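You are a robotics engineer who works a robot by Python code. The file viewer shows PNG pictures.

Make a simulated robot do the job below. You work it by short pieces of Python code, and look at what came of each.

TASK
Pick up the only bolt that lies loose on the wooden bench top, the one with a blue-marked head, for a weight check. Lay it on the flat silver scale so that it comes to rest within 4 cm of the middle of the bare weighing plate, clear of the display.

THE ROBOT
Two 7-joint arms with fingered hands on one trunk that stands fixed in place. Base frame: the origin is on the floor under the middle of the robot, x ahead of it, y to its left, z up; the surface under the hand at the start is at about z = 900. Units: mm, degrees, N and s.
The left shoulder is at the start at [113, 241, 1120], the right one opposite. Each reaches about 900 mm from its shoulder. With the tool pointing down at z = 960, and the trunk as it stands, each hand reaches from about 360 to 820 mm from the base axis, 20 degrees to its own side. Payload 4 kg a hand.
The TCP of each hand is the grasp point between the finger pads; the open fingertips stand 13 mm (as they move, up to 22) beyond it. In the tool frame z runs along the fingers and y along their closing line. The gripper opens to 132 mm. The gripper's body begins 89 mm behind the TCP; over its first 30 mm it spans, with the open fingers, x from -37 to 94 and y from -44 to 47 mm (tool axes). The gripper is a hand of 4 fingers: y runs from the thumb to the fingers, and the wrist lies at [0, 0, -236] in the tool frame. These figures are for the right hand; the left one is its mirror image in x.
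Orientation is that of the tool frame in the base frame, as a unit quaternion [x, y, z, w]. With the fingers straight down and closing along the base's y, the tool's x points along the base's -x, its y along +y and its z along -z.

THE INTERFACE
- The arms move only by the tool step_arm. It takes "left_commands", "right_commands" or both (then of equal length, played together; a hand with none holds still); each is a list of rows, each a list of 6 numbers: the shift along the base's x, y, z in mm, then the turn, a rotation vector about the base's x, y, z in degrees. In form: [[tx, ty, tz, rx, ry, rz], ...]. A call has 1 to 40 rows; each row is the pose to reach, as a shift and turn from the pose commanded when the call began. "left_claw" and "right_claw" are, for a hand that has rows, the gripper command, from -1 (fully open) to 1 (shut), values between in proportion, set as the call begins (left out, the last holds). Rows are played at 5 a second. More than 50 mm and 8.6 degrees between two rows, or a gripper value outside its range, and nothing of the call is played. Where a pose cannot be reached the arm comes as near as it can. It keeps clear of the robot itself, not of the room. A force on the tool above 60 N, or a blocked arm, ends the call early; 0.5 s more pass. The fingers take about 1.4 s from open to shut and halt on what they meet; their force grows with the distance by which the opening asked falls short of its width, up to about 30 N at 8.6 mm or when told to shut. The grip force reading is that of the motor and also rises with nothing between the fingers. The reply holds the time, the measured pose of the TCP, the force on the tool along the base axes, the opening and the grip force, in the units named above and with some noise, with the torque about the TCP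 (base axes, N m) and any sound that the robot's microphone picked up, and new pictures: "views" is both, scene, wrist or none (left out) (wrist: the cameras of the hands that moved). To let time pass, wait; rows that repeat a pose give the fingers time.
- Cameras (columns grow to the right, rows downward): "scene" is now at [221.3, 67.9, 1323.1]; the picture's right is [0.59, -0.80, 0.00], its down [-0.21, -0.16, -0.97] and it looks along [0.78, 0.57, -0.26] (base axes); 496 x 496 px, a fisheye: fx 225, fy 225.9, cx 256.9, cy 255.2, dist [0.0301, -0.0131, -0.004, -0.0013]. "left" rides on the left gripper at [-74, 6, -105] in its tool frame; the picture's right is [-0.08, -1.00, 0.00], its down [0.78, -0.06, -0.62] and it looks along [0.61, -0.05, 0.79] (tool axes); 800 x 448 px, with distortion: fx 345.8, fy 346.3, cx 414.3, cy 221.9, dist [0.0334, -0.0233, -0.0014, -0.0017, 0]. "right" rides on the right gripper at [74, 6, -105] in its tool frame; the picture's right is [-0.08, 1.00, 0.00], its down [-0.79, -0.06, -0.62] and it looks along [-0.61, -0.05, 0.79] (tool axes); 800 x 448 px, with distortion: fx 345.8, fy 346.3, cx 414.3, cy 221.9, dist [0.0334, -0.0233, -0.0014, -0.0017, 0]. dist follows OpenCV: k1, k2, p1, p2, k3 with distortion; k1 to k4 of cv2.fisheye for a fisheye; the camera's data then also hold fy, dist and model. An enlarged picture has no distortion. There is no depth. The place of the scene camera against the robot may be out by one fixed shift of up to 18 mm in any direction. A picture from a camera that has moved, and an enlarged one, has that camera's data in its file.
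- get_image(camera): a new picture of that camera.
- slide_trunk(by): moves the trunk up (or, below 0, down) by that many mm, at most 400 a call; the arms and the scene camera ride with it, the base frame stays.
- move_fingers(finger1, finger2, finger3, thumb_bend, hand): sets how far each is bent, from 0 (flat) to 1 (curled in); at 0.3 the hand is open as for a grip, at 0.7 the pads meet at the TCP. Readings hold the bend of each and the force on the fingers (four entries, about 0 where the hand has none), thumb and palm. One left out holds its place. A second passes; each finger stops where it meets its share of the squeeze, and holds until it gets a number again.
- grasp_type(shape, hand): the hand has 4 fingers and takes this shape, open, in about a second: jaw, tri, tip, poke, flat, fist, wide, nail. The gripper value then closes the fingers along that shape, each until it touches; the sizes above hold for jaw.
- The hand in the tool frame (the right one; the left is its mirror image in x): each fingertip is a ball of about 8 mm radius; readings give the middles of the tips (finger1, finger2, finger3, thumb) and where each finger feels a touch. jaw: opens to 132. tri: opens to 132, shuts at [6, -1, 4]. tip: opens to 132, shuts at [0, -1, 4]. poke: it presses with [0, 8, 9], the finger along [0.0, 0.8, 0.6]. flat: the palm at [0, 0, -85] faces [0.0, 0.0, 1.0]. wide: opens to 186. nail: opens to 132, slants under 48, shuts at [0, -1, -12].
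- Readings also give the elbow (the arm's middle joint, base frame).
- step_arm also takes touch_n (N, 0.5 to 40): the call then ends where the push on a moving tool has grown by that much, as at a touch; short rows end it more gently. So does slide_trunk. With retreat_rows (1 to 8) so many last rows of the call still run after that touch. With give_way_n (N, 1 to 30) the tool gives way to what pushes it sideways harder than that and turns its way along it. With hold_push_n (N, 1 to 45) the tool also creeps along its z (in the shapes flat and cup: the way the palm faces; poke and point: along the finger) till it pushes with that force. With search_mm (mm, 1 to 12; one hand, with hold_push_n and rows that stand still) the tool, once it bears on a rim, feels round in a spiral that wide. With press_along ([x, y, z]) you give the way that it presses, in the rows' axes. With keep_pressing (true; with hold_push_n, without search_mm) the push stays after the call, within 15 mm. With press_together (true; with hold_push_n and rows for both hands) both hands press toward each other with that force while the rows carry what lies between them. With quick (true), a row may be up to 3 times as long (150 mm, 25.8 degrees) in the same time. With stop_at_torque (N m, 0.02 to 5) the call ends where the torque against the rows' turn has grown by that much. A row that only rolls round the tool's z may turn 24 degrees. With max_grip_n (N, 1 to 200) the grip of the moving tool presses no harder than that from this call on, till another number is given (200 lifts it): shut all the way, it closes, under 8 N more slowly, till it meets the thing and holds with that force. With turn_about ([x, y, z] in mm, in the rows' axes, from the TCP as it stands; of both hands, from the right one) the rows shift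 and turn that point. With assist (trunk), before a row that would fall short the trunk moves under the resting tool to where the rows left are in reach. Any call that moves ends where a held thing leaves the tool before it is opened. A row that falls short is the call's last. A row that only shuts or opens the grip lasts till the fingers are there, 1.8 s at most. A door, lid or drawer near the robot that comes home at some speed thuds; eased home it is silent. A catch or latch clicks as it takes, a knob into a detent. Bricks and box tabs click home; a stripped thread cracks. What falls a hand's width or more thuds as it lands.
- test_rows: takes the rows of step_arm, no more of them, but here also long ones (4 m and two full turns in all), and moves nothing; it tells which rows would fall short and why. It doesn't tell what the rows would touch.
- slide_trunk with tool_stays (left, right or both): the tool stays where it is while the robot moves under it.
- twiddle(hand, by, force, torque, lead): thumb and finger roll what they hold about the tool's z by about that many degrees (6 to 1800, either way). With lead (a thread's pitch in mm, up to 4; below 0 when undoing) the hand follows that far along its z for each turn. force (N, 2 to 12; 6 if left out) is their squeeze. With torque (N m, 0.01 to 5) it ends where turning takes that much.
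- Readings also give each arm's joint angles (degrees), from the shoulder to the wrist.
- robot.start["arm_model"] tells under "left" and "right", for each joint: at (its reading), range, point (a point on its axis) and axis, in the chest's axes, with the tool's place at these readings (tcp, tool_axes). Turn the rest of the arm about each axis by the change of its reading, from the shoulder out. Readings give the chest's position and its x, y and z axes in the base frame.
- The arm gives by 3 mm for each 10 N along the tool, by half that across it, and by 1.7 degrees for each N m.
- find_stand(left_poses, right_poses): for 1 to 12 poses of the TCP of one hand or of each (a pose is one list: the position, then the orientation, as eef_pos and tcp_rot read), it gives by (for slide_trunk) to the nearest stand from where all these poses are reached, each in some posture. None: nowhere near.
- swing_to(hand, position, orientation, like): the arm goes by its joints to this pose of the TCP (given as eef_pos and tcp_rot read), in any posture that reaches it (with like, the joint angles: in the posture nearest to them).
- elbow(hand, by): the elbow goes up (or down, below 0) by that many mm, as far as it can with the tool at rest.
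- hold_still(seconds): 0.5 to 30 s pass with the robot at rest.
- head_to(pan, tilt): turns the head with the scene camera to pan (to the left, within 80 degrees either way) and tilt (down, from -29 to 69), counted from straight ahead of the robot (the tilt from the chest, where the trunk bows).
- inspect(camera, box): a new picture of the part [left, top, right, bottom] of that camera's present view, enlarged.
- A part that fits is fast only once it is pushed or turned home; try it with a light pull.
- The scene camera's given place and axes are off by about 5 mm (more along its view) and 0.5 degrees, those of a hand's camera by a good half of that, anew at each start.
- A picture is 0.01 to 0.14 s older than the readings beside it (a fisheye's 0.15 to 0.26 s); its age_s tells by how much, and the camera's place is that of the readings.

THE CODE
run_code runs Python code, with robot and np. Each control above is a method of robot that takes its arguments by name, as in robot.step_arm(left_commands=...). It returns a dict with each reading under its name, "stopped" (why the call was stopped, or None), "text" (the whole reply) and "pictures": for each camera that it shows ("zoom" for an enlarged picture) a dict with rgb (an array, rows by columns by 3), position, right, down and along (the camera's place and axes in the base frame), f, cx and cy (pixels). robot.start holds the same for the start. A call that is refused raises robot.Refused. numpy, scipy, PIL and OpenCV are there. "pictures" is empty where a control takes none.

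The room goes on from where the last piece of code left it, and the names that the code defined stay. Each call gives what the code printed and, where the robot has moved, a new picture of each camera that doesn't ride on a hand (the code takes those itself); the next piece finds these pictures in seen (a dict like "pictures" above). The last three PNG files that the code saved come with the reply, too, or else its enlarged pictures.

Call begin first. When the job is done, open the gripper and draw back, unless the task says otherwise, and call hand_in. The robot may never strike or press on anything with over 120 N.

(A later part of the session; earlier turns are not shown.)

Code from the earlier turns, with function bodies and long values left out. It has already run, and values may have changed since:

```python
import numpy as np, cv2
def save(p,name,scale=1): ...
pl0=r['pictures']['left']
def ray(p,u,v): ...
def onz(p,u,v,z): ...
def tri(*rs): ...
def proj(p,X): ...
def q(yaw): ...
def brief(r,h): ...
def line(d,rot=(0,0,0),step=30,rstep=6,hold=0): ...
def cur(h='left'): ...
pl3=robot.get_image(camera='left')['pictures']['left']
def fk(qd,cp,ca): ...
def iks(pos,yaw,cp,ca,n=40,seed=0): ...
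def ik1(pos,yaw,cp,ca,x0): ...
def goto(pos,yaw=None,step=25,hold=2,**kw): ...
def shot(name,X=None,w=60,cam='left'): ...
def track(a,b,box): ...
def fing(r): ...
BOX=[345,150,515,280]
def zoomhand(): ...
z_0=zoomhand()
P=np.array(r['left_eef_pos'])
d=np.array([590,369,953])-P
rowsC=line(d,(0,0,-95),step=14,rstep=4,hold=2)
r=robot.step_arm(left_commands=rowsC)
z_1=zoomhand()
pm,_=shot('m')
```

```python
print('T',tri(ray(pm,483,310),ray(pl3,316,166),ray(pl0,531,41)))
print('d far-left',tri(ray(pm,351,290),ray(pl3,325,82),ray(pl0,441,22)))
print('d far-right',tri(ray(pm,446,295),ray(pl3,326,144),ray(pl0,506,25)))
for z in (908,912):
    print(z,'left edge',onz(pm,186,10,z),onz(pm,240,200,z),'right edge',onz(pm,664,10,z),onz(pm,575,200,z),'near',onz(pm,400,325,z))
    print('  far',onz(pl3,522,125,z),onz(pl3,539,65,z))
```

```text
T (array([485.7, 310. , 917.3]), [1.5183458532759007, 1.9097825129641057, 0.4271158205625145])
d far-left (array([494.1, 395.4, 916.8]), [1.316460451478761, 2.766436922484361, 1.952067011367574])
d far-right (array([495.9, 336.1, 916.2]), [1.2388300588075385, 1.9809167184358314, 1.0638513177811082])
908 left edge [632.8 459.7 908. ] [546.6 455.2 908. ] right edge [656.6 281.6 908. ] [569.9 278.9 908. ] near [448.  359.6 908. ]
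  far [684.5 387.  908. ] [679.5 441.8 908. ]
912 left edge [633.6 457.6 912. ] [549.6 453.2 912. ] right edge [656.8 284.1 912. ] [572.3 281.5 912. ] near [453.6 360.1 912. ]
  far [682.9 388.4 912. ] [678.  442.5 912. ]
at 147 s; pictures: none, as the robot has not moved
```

```python
r=robot.step_arm(left_commands=line([1,1,-30],step=5,hold=2),touch_n=3); brief(r,'left'); fing(r)
r=robot.step_arm(left_commands=line([0,0,-17],step=0.8),touch_n=1.8); brief(r,'left'); fing(r); print(r['left_shape'])
pn_,_=shot('n')
ps,zs_=shot(None,[570,370,920],w=55,cam='scene')
```

```text
stopped None | pos [589.2 369.8 925.1] q [-0.027, 1.0, 0.0, -0.001] F [-0.3, -0.3, -0.7] w 99.8 gf 3.3
   joints [149.6, 64.8, 72.3, 103.8, 105.0, 97.1, -49.0] elbow [326.1, 538.4, 1113.9] chest [155.2, 0.6, 1044.0]
  w 99.8 ff [0.0, 3.6, 0.1, 0.1, 3.4, 0.0] tips [[-22.9, 98.7, -8.7], [0.1, 8.2, -11.1], [23.1, 99.9, -8.9], [-0.2, -13.3, -13.4]] touch [None, [0.2, 1.6, -10.0], None, [0.0, -5.4, -10.0]] bend [0.04, 0.74, 0.04, 0.9]
stopped stopped in row 15 (left hand): the force on the tool changed by as much as was asked; the commanded pose now lies on the row's line, as far along as the tool got | pos [590.  370.5 915.5] q [-0.027, 1.0, 0.0, -0.001] F [1.1, 0.3, 1.1] w 99.8 gf 4.0
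   joints [148.8, 65.1, 71.7, 104.6, 104.3, 95.8, -48.7] elbow [325.4, 539.5, 1110.9] chest [155.1, 0.6, 1044.0]
  w 99.8 ff [0.0, 4.0, 0.1, 0.0, 4.0, 0.0] tips [[-22.9, 98.7, -8.7], [0.1, 8.2, -11.1], [23.1, 99.9, -8.9], [-0.2, -13.3, -13.4]] touch [None, [-0.2, 2.0, -10.3], None, [-0.8, -6.8, -11.4]] bend [0.04, 0.74, 0.04, 0.9]
fingers
at 153 s; pictures: scene, n.png, scenez.png
```

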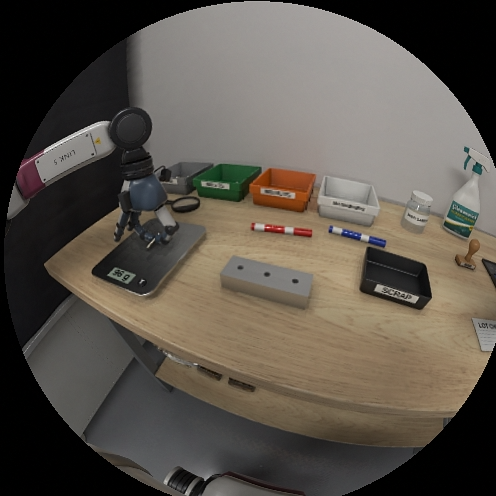

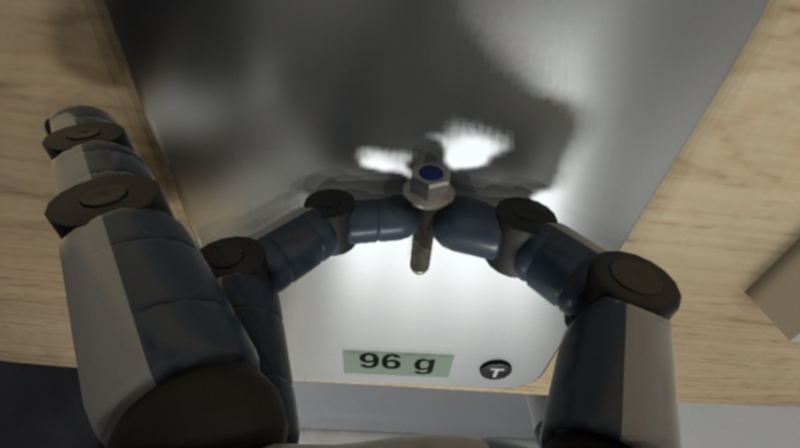

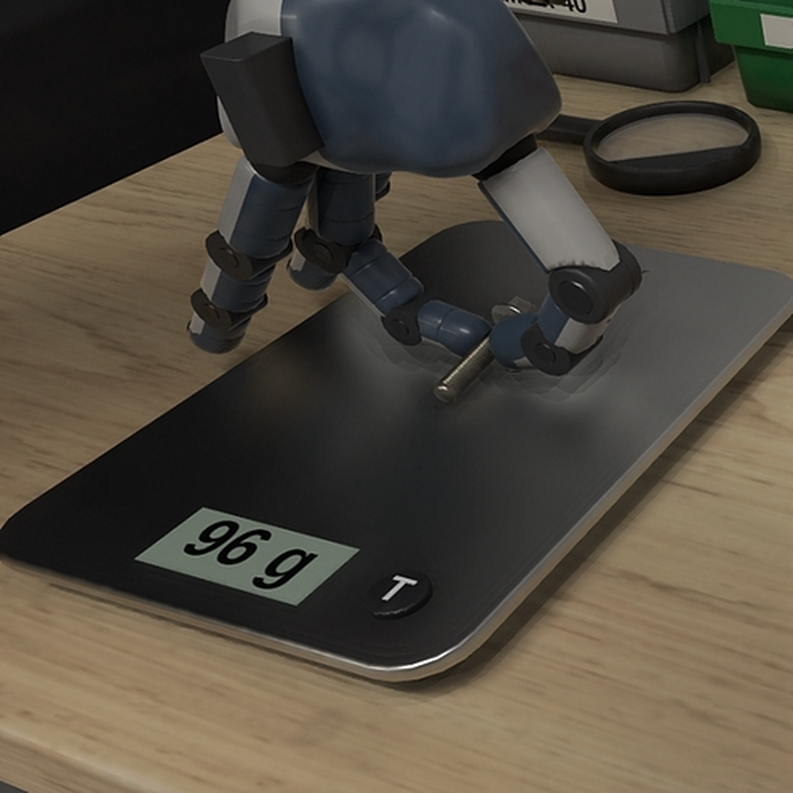

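```python
def fr(r): print(r['right_shape'],r['right_gripper_width'],r['right_fingertips'])
r=robot.grasp_type(shape='nail',hand='right'); fr(r)
r=robot.step_arm(right_commands=[[0]*6]*8,right_claw=0.92); fr(r)
r=robot.move_fingers(finger1=0.0,finger3=0.0,hand='right'); fr(r)
r=robot.step_arm(right_commands=[[0]*6]*1,right_claw=0.8); fr(r)
r=robot.step_arm(right_commands=[[0]*6]*3); fr(r)
brief(r,'left'); fing(r)
```

```text
nail 132.0 [[23.1, 99.3, -9.2], [0.1, 74.2, 4.5], [-23.7, 98.7, -8.1], [0.7, -76.5, 3.0]]
nail 4.9 [[23.0, 101.8, -12.2], [0.1, 9.9, -10.9], [-22.9, 102.4, -11.7], [0.5, -13.2, -11.4]]
fingers 103.4 [[22.7, 103.3, -13.1], [0.1, 9.9, -10.9], [-23.1, 103.5, -13.6], [0.5, -13.2, -11.4]]
nail 11.7 [[22.8, 101.0, -11.9], [-0.3, 15.1, -10.8], [-23.6, 101.4, -11.7], [0.2, -16.0, -12.4]]
nail 12.3 [[22.8, 101.0, -11.9], [-0.6, 13.6, -11.3], [-23.6, 101.4, -11.7], [0.2, -16.0, -12.4]]
stopped None | pos [589.9 370.5 915.6] q [-0.027, 1.0, 0.0, -0.001] F [-0.2, 0.7, 0.9] w 99.8 gf 4.6
   joints [148.8, 65.2, 71.7, 104.6, 104.3, 95.8, -48.7] elbow [325.4, 539.5, 1110.9] chest [155.1, 0.6, 1044.0]
  w 99.8 ff [0.1, 3.8, 0.0, 0.1, 4.1, 0.0] tips [[-22.9, 98.7, -8.7], [0.1, 8.2, -11.1], [23.1, 99.9, -8.9], [-0.2, -13.3, -13.4]] touch [None, [-0.4, 1.8, -9.6], None, [-0.8, -5.8, -10.5]] bend [0.04, 0.74, 0.04, 0.9]
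at 161 s; pictures: scene
```

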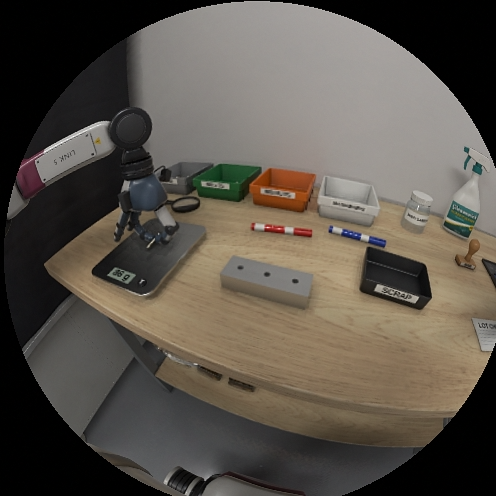

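```python
r=robot.step_arm(left_commands=[[0]*6]*5,left_claw=0.82); brief(r,'left'); fing(r)
r=robot.step_arm(left_commands=[[0]*6]*5,left_claw=0.62); brief(r,'left'); fing(r)
r=robot.hold_still(seconds=2)
po,_=shot('o')
```

```text
stopped None | pos [590.  370.5 915.4] q [-0.027, 1.0, 0.0, -0.001] F [0.1, 0.2, 0.6] w 10.7 gf 0.1
   joints [148.8, 65.2, 71.7, 104.6, 104.3, 95.8, -48.7] elbow [325.4, 539.5, 1110.9] chest [155.2, 0.6, 1044.0]
  w 10.7 ff [0.1, 0.2, 0.0, 0.1, 0.0, 0.0] tips [[-22.9, 98.7, -8.7], [0.9, 12.1, -11.2], [22.9, 98.8, -8.9], [-1.0, -15.9, -12.8]] touch None bend [0.04, 0.73, 0.04, 0.56]
stopped None | pos [590.  370.3 915.7] q [-0.027, 1.0, 0.0, -0.001] F [-0.2, -0.7, 1.1] w 24.8 gf 0.0
   joints [148.8, 65.1, 71.7, 104.6, 104.3, 95.8, -48.7] elbow [325.4, 539.5, 1110.9] chest [155.1, 0.5, 1044.0]
  w 24.8 ff [0.0, 0.1, 0.0, 0.0, 1.1, 0.0] tips [[-23.1, 102.4, -11.6], [-0.5, 19.8, -10.7], [24.1, 104.0, -12.7], [0.2, -22.3, -11.3]] touch [None, None, None, [0.2, -22.3, -2.9]] bend [0.02, 0.68, 0.01, 0.51]
at 166 s; pictures: scene, o.png
```

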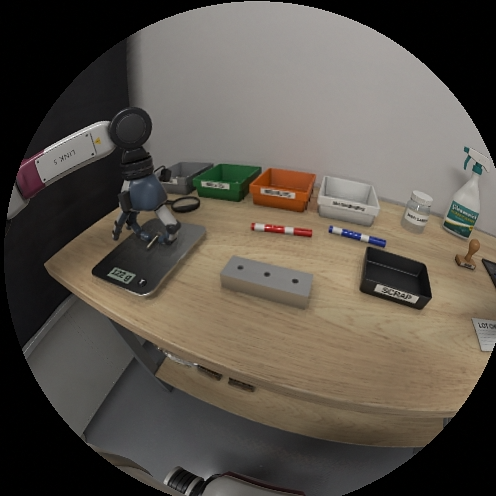

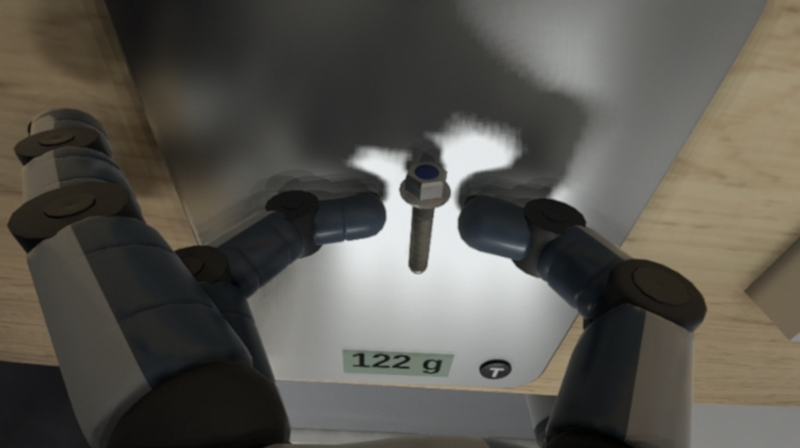

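```python
r=robot.step_arm(left_commands=line([0,0,24],step=4)+[[0,0,z,0,0,0] for z in (35,50,65,80,80)]); brief(r,'left')
r=robot.step_arm(left_commands=[[0]*6]*8,left_claw=-1,right_commands=[[0]*6]*8,right_claw=-1,max_grip_n=200); brief(r,'left')
pp,zp=shot('p',[585,369,922],w=70)
r=robot.hold_still(seconds=15)
pq,zq=shot(None,[585,369,922],w=70)
```

```text
stopped None | pos [589.7 368.8 994.9] q [-0.027, 1.0, 0.0, -0.001] F [-0.9, 0.5, 0.4] w 24.8 gf 0.1
   joints [155.5, 61.3, 74.7, 98.0, 109.7, 104.6, -50.0] elbow [328.1, 529.1, 1140.1] chest [155.3, 0.6, 1044.0]
stopped None | pos [589.4 368.8 995. ] q [-0.027, 1.0, 0.0, -0.001] F [-0.2, 0.5, 0.4] w 132.1 gf 0.1
   joints [155.5, 61.4, 74.7, 98.0, 109.7, 104.6, -50.0] elbow [328.1, 529.1, 1140.1] chest [155.2, 0.6, 1044.0]
at 187 s; pictures: scene, p.png, pz.png, leftz.png
```

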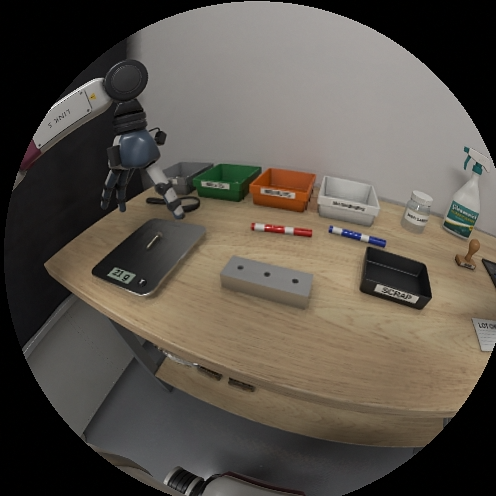

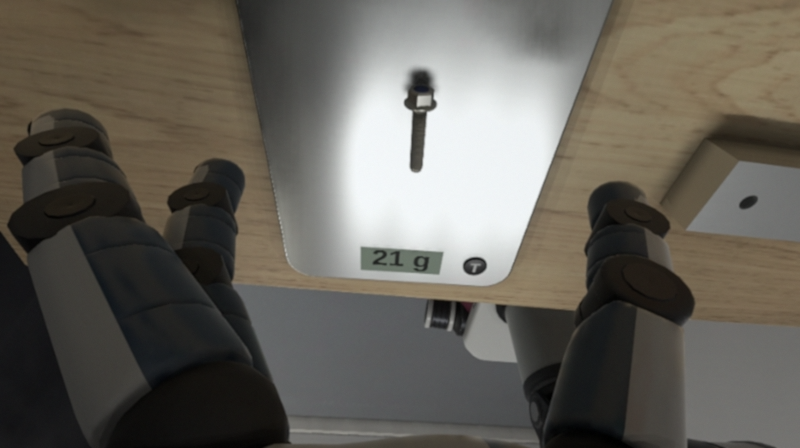

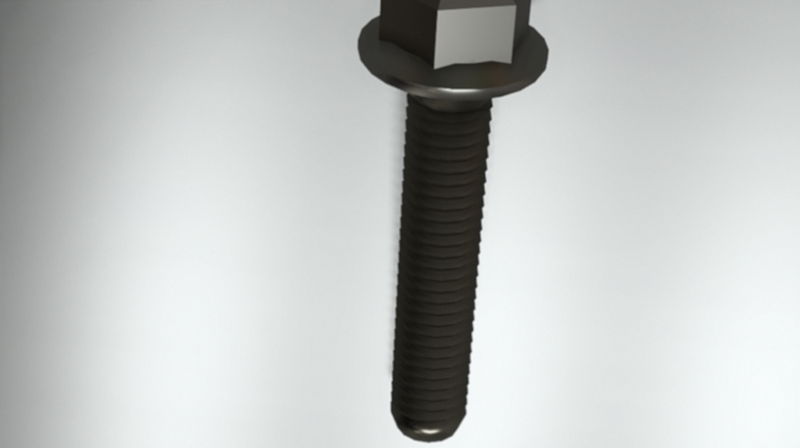

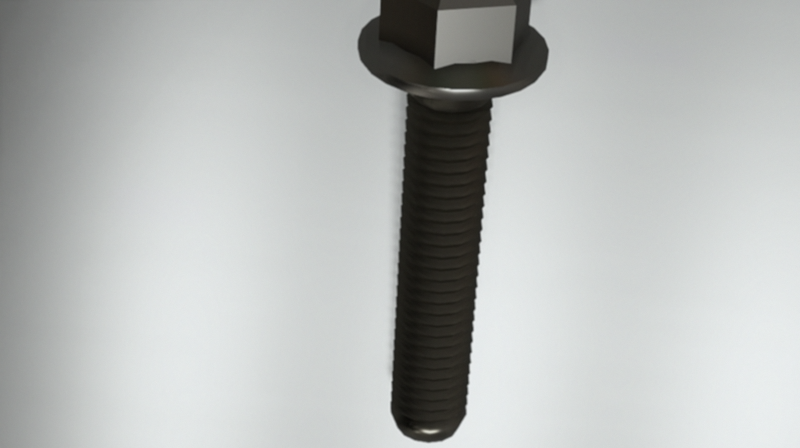

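```python
h=onz(pp,422,89,927); t=onz(pp,416,170,922); print('head',h,'tip',t,'mid',(h+t)/2)
print('edges',onz(pp,257,110,918),onz(pp,570,110,918),'near',onz(pp,400,280,918),'display far edge',onz(pp,402,249,918))
r=robot.slide_trunk(by=100); brief(r,'left'); brief(r,'right')
pz,_=shot('final_left')
ps,zs_=shot(None,[620,230,915],w=130,cam='scene')
```

```text
head [611.2 367.1 927. ] tip [563.5 363.6 922. ] mid [587.3 365.3 924.5]
edges [585.7 451.9 918. ] [607.8 286.5 918. ] near [463.7 362.5 918. ] display far edge [496.2 364.6 918. ]
stopped None | pos [ 592.4  369.2 1094.1] q [-0.027, 1.0, 0.001, 0.0] F [0.8, 0.0, 0.6] w 132.1 gf 0.1
   joints [141.1, 49.0, 59.7, 81.1, 114.3, 95.7, -60.5] elbow [296.6, 484.4, 1284.3] chest [82.1, -1.6, 1144.3]
stopped None | pos [ 487.2 -315.3 1153.3] q [-0.001, 1.0, -0.002, 0.0] F [-0.5, 1.0, -0.4] w 131.7 gf 0.0
   joints [165.1, 49.6, 46.4, 101.5, 127.5, 94.3, 127.6] elbow [222.7, -488.1, 1347.5] chest [82.1, -1.6, 1144.3]
at 188 s; pictures: scene, final_left.png, scenez.png
```

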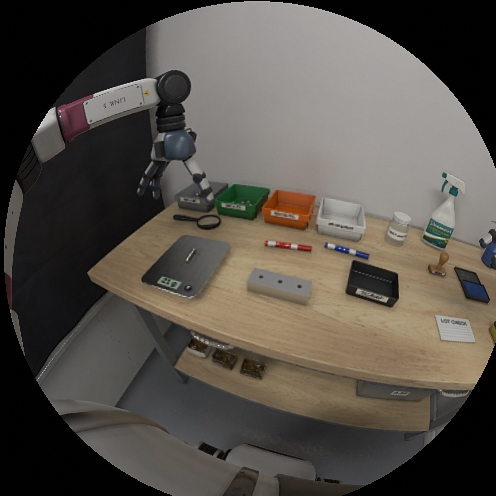

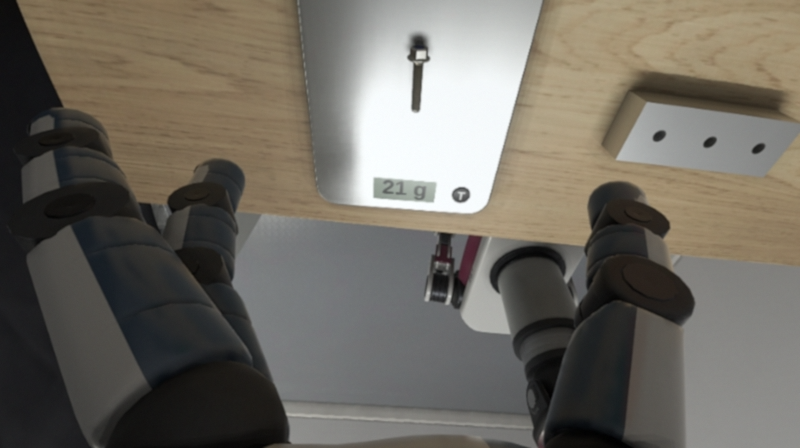

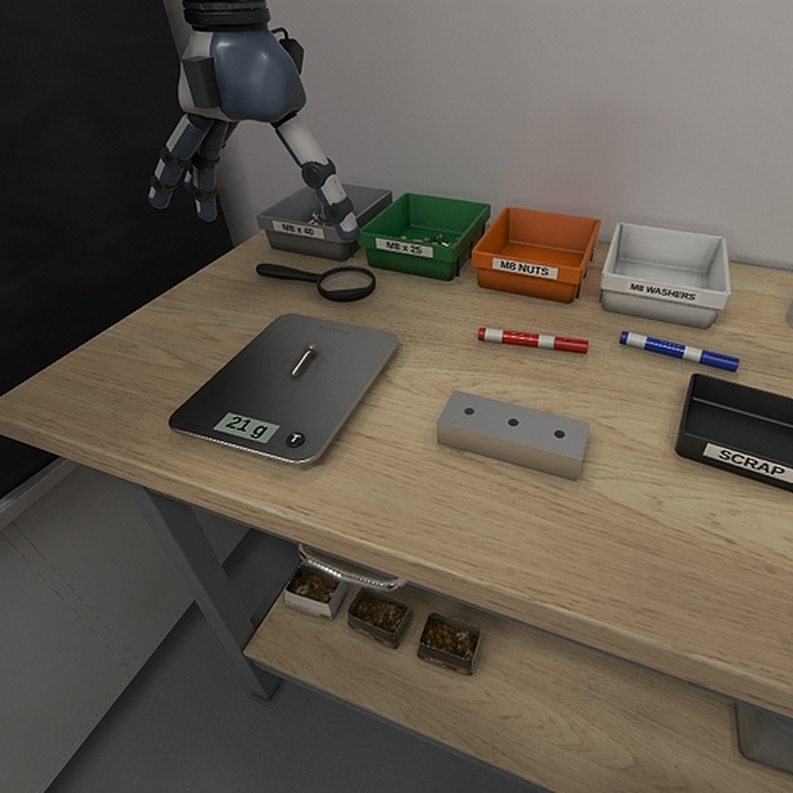

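Request:
hand_in()

```text
Handed in.
```

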